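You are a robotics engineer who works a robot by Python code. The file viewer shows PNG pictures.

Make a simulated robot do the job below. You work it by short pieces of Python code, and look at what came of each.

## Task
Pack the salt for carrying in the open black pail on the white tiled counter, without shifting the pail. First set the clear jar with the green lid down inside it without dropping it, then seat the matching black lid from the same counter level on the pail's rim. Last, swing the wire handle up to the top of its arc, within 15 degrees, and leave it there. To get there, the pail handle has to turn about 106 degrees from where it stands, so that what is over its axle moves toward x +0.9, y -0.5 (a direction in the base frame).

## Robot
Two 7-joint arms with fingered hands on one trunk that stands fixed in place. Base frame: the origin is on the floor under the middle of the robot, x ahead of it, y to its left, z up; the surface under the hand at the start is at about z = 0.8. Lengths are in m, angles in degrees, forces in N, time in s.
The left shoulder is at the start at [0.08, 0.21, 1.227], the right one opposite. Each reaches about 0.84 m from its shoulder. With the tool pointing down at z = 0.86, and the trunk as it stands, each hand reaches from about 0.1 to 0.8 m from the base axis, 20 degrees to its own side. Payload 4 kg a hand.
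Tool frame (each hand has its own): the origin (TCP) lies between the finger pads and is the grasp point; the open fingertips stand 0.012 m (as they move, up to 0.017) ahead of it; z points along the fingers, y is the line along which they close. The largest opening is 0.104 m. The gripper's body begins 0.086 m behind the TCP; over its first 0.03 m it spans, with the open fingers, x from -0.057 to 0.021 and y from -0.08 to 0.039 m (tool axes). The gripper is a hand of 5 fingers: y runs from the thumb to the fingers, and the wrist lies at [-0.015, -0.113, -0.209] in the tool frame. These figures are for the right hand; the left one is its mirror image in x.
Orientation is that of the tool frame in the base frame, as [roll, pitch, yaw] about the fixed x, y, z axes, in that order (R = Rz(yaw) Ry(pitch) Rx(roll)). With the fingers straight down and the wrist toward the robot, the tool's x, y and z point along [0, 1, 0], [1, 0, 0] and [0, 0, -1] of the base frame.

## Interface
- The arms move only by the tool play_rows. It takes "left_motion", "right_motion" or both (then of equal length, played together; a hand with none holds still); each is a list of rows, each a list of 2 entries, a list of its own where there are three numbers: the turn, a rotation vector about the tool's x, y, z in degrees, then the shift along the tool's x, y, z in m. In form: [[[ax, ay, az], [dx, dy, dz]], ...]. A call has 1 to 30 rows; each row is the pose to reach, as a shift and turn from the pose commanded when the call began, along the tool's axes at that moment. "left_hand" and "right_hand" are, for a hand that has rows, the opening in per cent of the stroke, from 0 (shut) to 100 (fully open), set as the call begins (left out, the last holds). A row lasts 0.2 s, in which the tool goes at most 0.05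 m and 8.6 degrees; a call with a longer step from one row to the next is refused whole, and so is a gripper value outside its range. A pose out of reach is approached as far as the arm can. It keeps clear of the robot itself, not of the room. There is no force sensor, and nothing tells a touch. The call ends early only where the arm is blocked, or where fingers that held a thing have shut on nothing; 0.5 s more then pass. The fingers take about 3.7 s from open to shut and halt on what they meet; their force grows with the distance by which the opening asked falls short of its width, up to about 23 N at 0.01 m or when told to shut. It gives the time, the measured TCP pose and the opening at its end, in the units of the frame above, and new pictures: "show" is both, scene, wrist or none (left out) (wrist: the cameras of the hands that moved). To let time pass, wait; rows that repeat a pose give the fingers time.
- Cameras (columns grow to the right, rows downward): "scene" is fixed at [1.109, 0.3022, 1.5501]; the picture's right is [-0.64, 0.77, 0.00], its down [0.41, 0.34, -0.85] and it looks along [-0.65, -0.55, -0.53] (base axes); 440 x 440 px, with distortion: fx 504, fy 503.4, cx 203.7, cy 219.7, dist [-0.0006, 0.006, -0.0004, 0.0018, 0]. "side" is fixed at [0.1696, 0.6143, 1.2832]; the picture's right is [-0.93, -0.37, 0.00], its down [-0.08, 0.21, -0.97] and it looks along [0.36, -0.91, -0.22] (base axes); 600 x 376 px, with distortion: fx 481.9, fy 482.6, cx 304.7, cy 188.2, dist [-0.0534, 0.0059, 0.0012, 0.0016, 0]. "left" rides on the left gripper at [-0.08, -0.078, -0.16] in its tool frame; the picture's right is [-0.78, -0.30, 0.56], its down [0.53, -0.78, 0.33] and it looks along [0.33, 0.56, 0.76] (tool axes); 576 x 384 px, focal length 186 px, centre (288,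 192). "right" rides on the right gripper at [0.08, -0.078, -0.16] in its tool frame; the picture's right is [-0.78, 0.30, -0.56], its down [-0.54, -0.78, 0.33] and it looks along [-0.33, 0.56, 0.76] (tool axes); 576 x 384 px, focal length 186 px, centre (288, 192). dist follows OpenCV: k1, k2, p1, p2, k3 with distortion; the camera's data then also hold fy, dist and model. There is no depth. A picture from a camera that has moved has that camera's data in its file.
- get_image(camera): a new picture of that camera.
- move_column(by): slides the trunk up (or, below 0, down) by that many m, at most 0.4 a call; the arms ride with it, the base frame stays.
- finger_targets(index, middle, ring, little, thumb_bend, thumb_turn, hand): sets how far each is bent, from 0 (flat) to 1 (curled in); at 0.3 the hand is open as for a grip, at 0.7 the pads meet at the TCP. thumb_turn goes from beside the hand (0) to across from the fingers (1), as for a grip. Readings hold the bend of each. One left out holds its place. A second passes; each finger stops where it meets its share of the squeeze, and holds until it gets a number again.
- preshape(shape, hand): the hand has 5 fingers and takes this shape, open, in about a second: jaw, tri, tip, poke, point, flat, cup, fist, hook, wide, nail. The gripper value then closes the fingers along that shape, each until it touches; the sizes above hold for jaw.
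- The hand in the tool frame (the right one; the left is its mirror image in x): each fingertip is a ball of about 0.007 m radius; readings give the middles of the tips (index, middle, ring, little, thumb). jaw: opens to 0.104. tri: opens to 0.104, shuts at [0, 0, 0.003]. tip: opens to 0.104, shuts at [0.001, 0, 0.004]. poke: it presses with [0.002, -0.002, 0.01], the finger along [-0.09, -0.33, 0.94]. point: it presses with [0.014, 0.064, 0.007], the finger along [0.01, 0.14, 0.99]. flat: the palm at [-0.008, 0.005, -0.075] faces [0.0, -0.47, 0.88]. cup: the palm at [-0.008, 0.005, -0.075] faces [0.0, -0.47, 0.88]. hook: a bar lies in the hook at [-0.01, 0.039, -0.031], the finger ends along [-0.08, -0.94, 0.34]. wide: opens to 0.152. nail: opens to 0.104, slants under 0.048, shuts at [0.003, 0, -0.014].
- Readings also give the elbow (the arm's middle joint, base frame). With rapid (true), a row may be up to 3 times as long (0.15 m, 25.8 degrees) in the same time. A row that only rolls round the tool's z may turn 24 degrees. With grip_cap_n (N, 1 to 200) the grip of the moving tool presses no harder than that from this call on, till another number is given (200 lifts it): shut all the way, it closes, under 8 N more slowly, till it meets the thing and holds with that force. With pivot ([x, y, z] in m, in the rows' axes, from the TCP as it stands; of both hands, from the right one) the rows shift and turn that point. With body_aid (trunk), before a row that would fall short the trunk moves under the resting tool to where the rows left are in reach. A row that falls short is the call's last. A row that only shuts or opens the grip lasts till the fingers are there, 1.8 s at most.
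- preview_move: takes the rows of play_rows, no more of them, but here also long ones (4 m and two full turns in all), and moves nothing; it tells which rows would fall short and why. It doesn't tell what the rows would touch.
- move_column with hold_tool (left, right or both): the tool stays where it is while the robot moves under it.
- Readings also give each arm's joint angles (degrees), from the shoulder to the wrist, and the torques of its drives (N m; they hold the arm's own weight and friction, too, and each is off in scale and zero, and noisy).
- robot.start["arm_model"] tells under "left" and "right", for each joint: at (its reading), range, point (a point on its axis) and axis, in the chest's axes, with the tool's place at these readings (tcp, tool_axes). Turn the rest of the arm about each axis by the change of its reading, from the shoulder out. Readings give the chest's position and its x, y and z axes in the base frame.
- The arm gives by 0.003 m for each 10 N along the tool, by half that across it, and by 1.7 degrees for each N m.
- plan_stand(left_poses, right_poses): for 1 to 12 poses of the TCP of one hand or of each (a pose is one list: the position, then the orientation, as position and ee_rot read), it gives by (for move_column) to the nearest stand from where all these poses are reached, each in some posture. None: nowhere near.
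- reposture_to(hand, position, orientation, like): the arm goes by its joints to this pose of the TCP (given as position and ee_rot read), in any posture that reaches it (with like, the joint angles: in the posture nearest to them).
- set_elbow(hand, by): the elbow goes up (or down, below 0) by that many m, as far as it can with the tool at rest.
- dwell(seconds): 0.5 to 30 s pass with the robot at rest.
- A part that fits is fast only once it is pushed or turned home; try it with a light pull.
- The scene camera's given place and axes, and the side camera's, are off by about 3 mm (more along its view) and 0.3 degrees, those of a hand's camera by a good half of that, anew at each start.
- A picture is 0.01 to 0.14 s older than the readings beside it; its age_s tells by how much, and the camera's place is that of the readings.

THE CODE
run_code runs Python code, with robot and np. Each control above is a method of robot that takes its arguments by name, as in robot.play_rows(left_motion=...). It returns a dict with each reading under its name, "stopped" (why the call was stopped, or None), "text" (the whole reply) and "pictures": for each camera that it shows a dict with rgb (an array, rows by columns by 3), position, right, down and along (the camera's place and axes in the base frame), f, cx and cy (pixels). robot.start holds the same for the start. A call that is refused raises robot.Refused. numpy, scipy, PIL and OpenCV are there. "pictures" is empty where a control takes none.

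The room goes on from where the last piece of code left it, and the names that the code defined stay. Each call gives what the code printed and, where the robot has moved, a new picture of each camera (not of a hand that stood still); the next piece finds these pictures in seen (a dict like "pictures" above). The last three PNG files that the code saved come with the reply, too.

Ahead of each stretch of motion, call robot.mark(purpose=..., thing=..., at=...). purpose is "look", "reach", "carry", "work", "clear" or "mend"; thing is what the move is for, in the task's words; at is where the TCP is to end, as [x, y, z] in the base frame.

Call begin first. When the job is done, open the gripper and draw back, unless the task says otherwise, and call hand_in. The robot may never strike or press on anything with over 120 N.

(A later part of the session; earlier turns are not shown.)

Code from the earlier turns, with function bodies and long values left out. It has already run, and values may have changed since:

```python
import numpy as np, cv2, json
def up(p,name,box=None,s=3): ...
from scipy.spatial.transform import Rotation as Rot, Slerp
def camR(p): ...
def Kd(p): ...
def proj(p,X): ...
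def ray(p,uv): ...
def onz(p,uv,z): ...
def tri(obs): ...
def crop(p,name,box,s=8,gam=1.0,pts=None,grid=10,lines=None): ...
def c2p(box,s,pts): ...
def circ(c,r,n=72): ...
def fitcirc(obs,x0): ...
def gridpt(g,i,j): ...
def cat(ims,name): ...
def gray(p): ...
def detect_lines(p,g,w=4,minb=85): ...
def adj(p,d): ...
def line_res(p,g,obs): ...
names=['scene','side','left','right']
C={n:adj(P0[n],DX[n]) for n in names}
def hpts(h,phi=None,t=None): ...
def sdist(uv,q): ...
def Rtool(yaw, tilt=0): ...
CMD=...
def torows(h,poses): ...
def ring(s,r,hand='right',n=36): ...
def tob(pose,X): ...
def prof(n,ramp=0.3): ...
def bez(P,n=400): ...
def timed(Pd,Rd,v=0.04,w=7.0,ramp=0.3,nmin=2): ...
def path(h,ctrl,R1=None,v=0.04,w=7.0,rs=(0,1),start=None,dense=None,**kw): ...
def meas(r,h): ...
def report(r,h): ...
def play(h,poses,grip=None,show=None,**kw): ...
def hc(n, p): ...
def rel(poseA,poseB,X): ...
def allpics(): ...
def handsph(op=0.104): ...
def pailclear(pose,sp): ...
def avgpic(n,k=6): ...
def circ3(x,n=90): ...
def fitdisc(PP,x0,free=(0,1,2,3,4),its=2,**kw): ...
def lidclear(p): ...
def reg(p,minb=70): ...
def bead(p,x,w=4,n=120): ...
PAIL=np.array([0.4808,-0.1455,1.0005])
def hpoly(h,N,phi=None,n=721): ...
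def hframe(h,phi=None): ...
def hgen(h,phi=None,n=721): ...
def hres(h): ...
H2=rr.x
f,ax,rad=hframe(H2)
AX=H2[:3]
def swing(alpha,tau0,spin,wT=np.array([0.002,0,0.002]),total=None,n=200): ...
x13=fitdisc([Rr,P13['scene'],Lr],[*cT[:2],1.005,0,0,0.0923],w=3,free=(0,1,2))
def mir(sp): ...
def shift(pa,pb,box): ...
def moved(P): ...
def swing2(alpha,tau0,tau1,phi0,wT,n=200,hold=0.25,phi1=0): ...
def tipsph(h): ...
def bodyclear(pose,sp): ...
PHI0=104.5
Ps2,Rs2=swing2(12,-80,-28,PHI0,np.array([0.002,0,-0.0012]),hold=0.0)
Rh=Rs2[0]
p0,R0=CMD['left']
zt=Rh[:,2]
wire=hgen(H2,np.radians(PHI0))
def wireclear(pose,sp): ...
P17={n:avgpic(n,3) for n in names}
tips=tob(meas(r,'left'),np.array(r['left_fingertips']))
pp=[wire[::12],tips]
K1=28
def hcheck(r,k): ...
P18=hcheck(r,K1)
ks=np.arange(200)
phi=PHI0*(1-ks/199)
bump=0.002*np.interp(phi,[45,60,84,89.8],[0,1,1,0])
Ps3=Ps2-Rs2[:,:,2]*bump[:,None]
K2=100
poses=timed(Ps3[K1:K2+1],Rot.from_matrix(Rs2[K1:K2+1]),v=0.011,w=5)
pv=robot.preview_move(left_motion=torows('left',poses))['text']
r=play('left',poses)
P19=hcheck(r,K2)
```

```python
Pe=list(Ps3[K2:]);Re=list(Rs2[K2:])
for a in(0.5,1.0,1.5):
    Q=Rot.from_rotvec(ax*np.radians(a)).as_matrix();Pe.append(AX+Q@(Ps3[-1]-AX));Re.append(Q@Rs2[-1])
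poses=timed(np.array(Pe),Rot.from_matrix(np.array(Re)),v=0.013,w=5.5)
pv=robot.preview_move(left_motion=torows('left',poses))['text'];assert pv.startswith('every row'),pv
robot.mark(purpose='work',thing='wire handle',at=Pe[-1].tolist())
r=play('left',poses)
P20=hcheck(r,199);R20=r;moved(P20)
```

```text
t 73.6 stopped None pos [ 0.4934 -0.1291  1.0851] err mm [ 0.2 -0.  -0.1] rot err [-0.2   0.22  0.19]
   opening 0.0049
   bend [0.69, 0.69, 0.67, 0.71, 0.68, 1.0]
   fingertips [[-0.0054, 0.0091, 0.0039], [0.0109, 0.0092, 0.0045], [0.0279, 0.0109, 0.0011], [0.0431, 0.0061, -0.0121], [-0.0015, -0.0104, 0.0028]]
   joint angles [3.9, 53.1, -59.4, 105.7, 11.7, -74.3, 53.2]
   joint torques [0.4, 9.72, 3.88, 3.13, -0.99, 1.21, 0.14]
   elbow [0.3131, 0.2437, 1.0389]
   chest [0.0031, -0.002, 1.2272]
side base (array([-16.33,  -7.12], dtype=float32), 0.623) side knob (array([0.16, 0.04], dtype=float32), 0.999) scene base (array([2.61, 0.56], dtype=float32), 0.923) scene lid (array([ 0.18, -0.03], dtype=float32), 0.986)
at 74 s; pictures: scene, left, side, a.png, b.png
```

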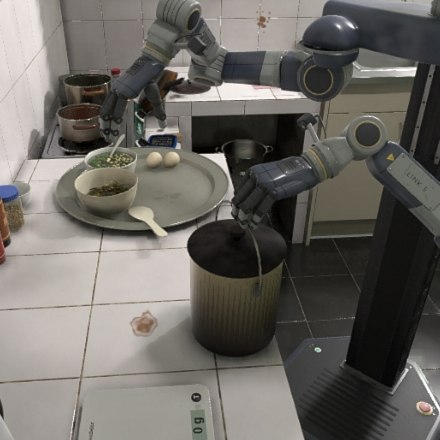

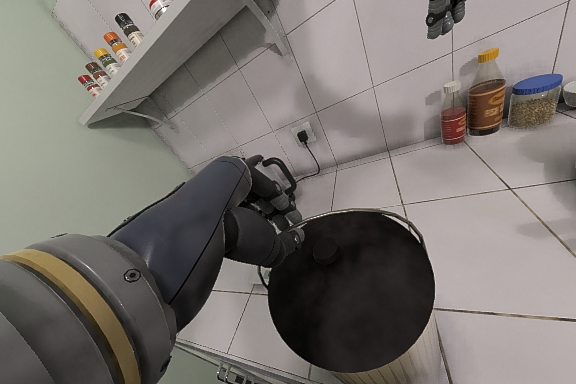

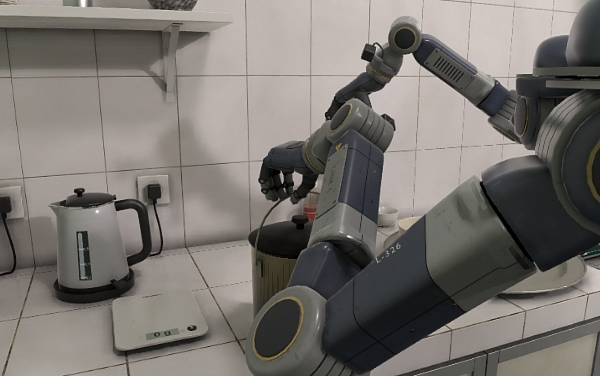

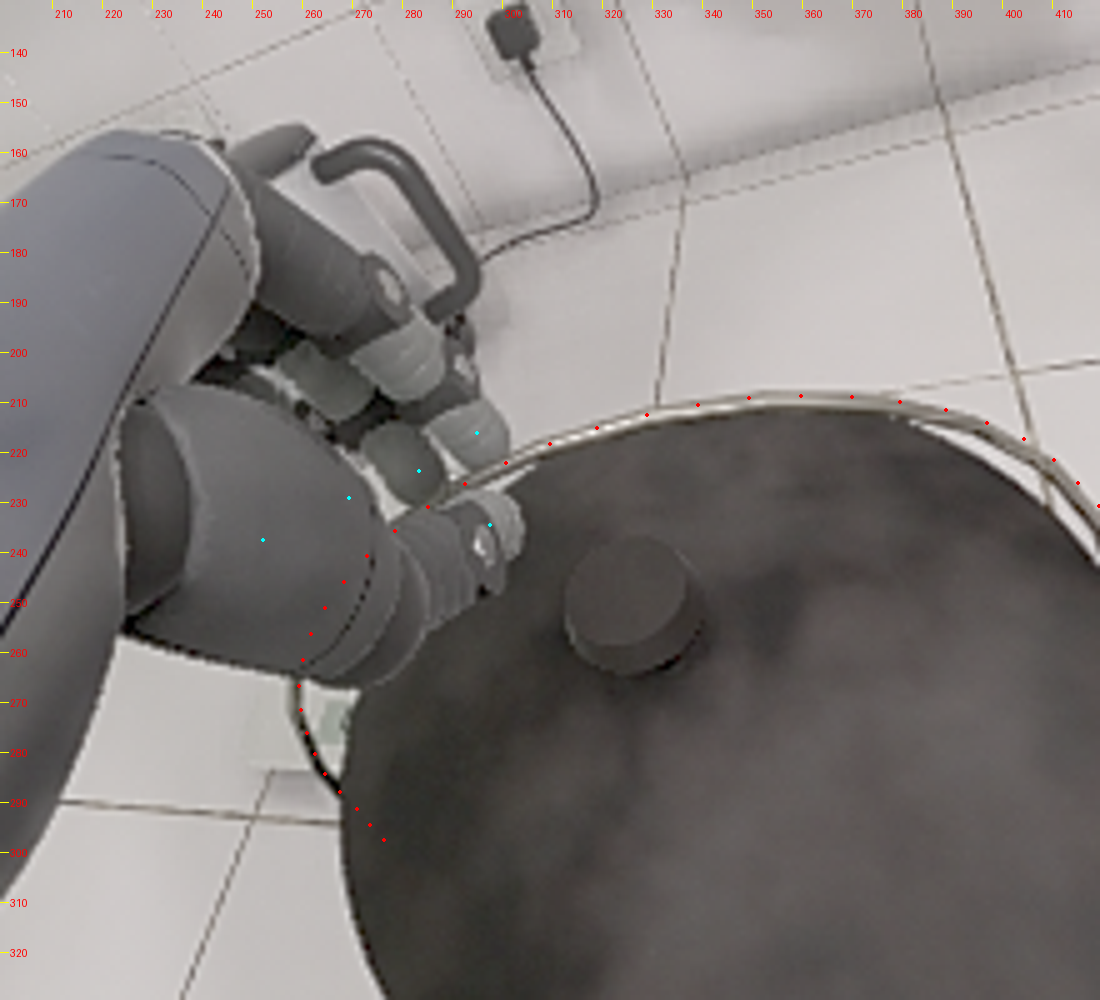

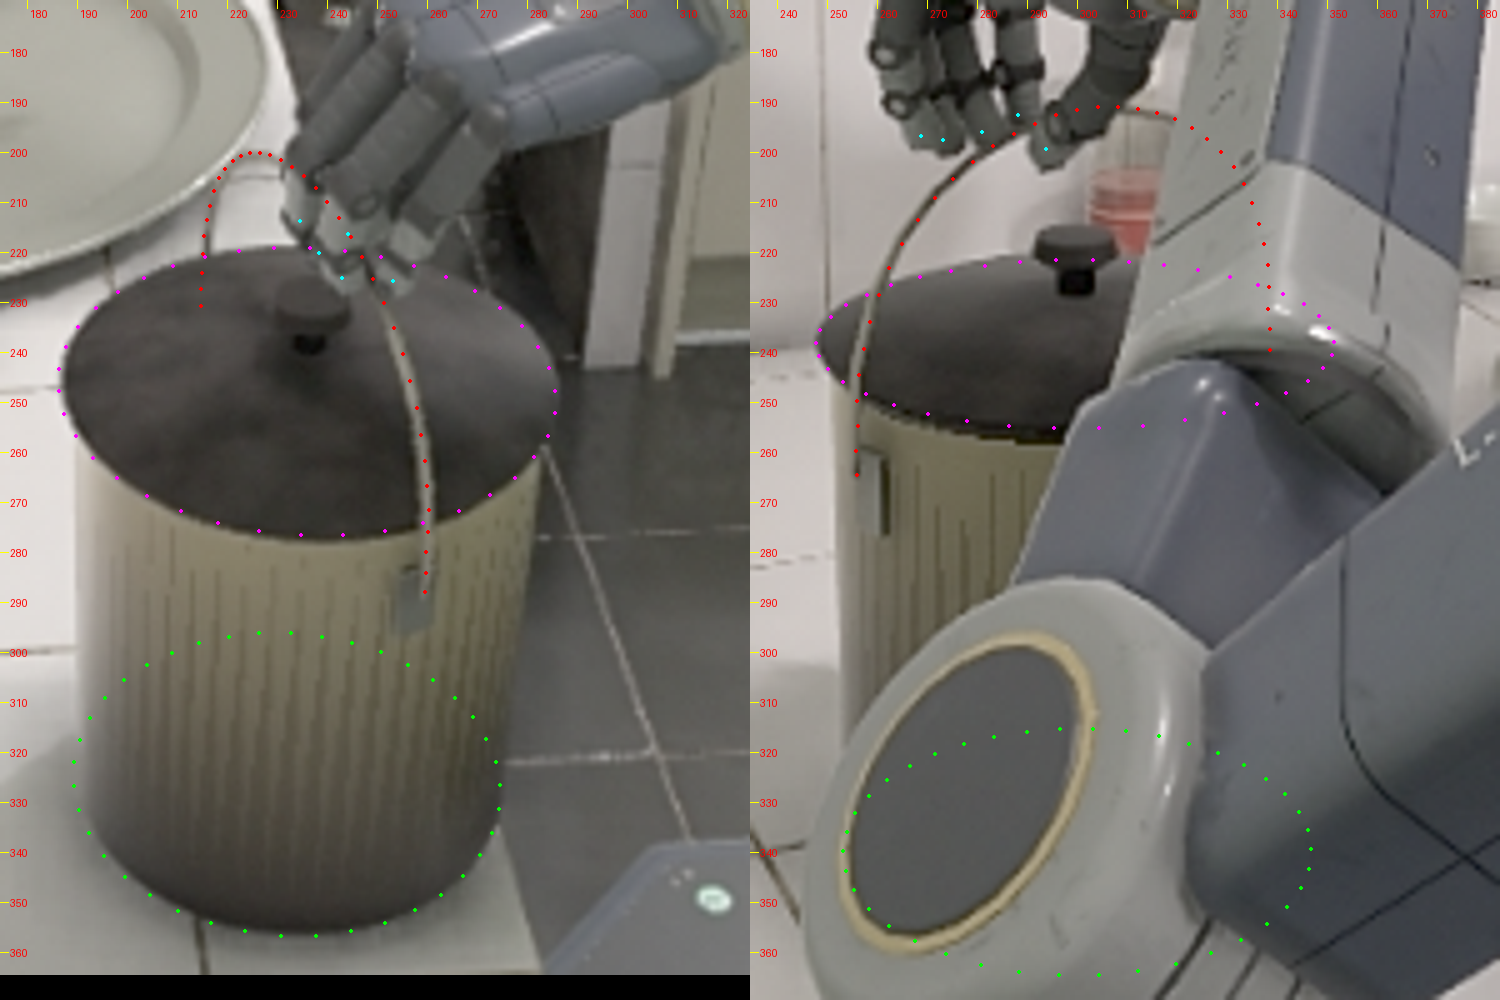

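```python
p0,R0=CMD['left'];zt=R0[:,2];end=np.array([0.50,0.06,1.2])
poses=path('left',[p0-0.06*zt,p0-0.11*zt,end],Rtool(-15,-15),v=0.04,rs=(0.15,1))
wire=hgen(H2,0.0);print([wireclear(q,tipsph(0.022)) for q in poses])
pv=robot.preview_move(left_motion=torows('left',poses))['text'];assert pv.startswith('every row'),pv
robot.mark(purpose='clear',thing='wire handle',at=end.tolist())
r=play('left',[CMD['left']],grip=30)
assert r['left_opening']>0.022
r=play('left',poses,grip=100)
P21={n:avgpic(n,3) for n in names};moved(P21)
pp=[hgen(H2,0.0)[::24],hgen(H2,np.radians(15))[::24],hgen(H2,np.radians(-15))[::24],circ([0.4813,-0.1467,0.804],0.0884,40),circ3(x13,40)]
cat([crop(P21['scene'],None,(175,170,325,365),s=5,gam=0.6,pts=pp),crop(P21['side'],None,(235,170,385,370),s=5,gam=0.6,pts=pp)],'b.png')
cat([crop(C['scene'],None,(0,100,330,440),s=2,grid=0),crop(P21['scene'],None,(0,100,330,440),s=2,grid=0)],'a.png')
```

```text
[0.0112, 0.0334, 0.0677, 0.0971, 0.1245, 0.1517, 0.1747, 0.1837]
t 77.0 stopped None pos [ 0.4936 -0.1292  1.0853] err mm [ 0.4 -0.1  0.1] rot err [-0.3   0.22  0.19]
   opening 0.0293
   bend [0.58, 0.58, 0.58, 0.58, 0.59, 1.0]
   fingertips [[-0.0058, 0.0229, 0.0038], [0.0104, 0.0223, 0.003], [0.0279, 0.0234, -0.0006], [0.0416, 0.0254, -0.0115], [0.0001, -0.0231, 0.0033]]
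   joint angles [3.9, 53.1, -59.5, 105.7, 11.6, -74.3, 53.2]
   joint torques [0.2, 9.34, 3.62, 3.29, -0.92, 1.0, 0.08]
   elbow [0.3131, 0.2437, 1.0389]
   chest [0.0032, -0.002, 1.2272]
t 79.1 stopped None pos [0.4992 0.06   1.1991] err mm [-0.8  0.  -0.9] rot err [-0.1   0.03 -0.1 ]
   opening 0.098
   bend [0.3, 0.3, 0.3, 0.3, 0.34, 0.97]
   fingertips [[-0.0057, 0.0589, 0.0037], [0.011, 0.0586, 0.0041], [0.0281, 0.0585, 0.0006], [0.0432, 0.0567, -0.0197], [-0.0005, -0.0592, 0.0028]]
   joint angles [21.6, 79.9, -45.3, 109.6, 44.7, -104.9, 43.6]
   joint torques [0.03, 9.36, 3.6, -0.75, -0.96, 0.88, 0.09]
   elbow [0.3457, 0.3308, 1.1615]
   chest [0.0033, -0.0016, 1.2267]
side base (array([ 0.  , -0.02], dtype=float32), 0.999) side knob (array([6.14, 4.55], dtype=float32), 0.415) scene base (array([ 0.12, -0.11], dtype=float32), 0.998) scene lid (array([ 0.2 , -0.06], dtype=float32), 0.996)
at 80 s; pictures: scene, left, side, b.png, a.png
```

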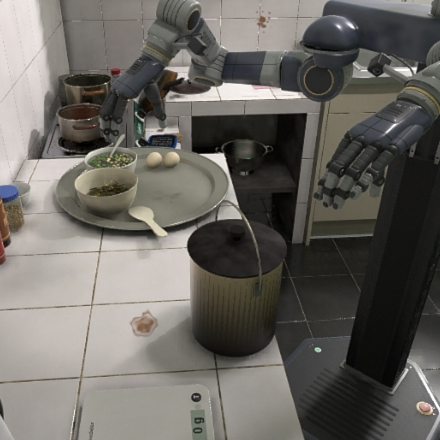

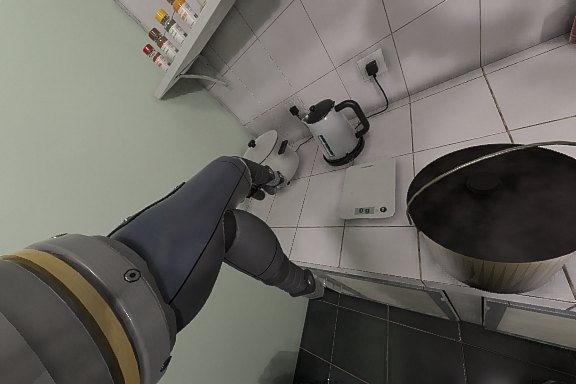

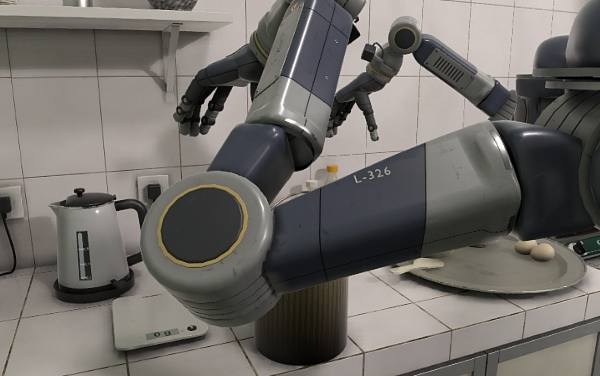

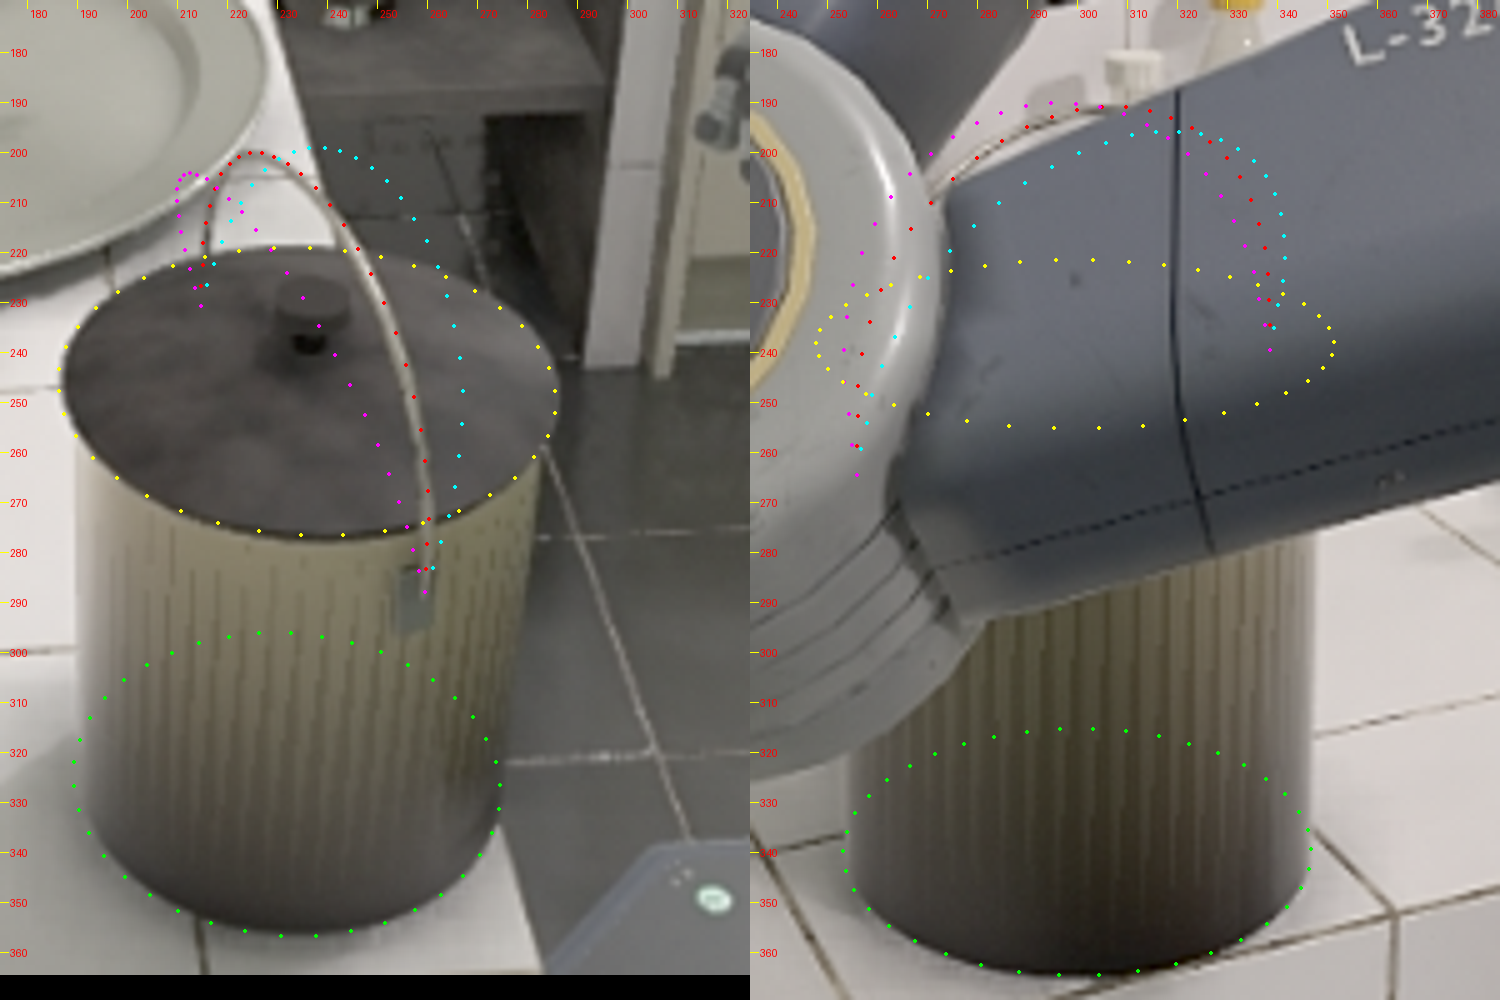

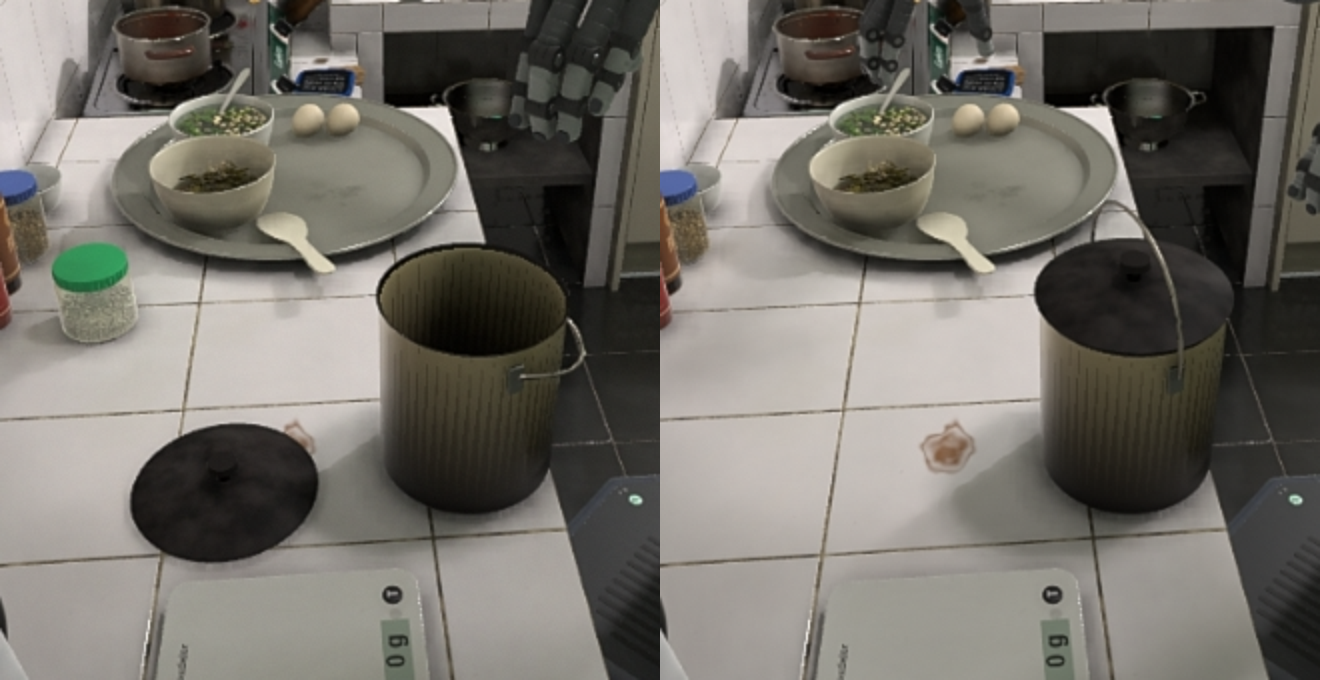

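Request:
hand_in()

```text
Handed in.
```

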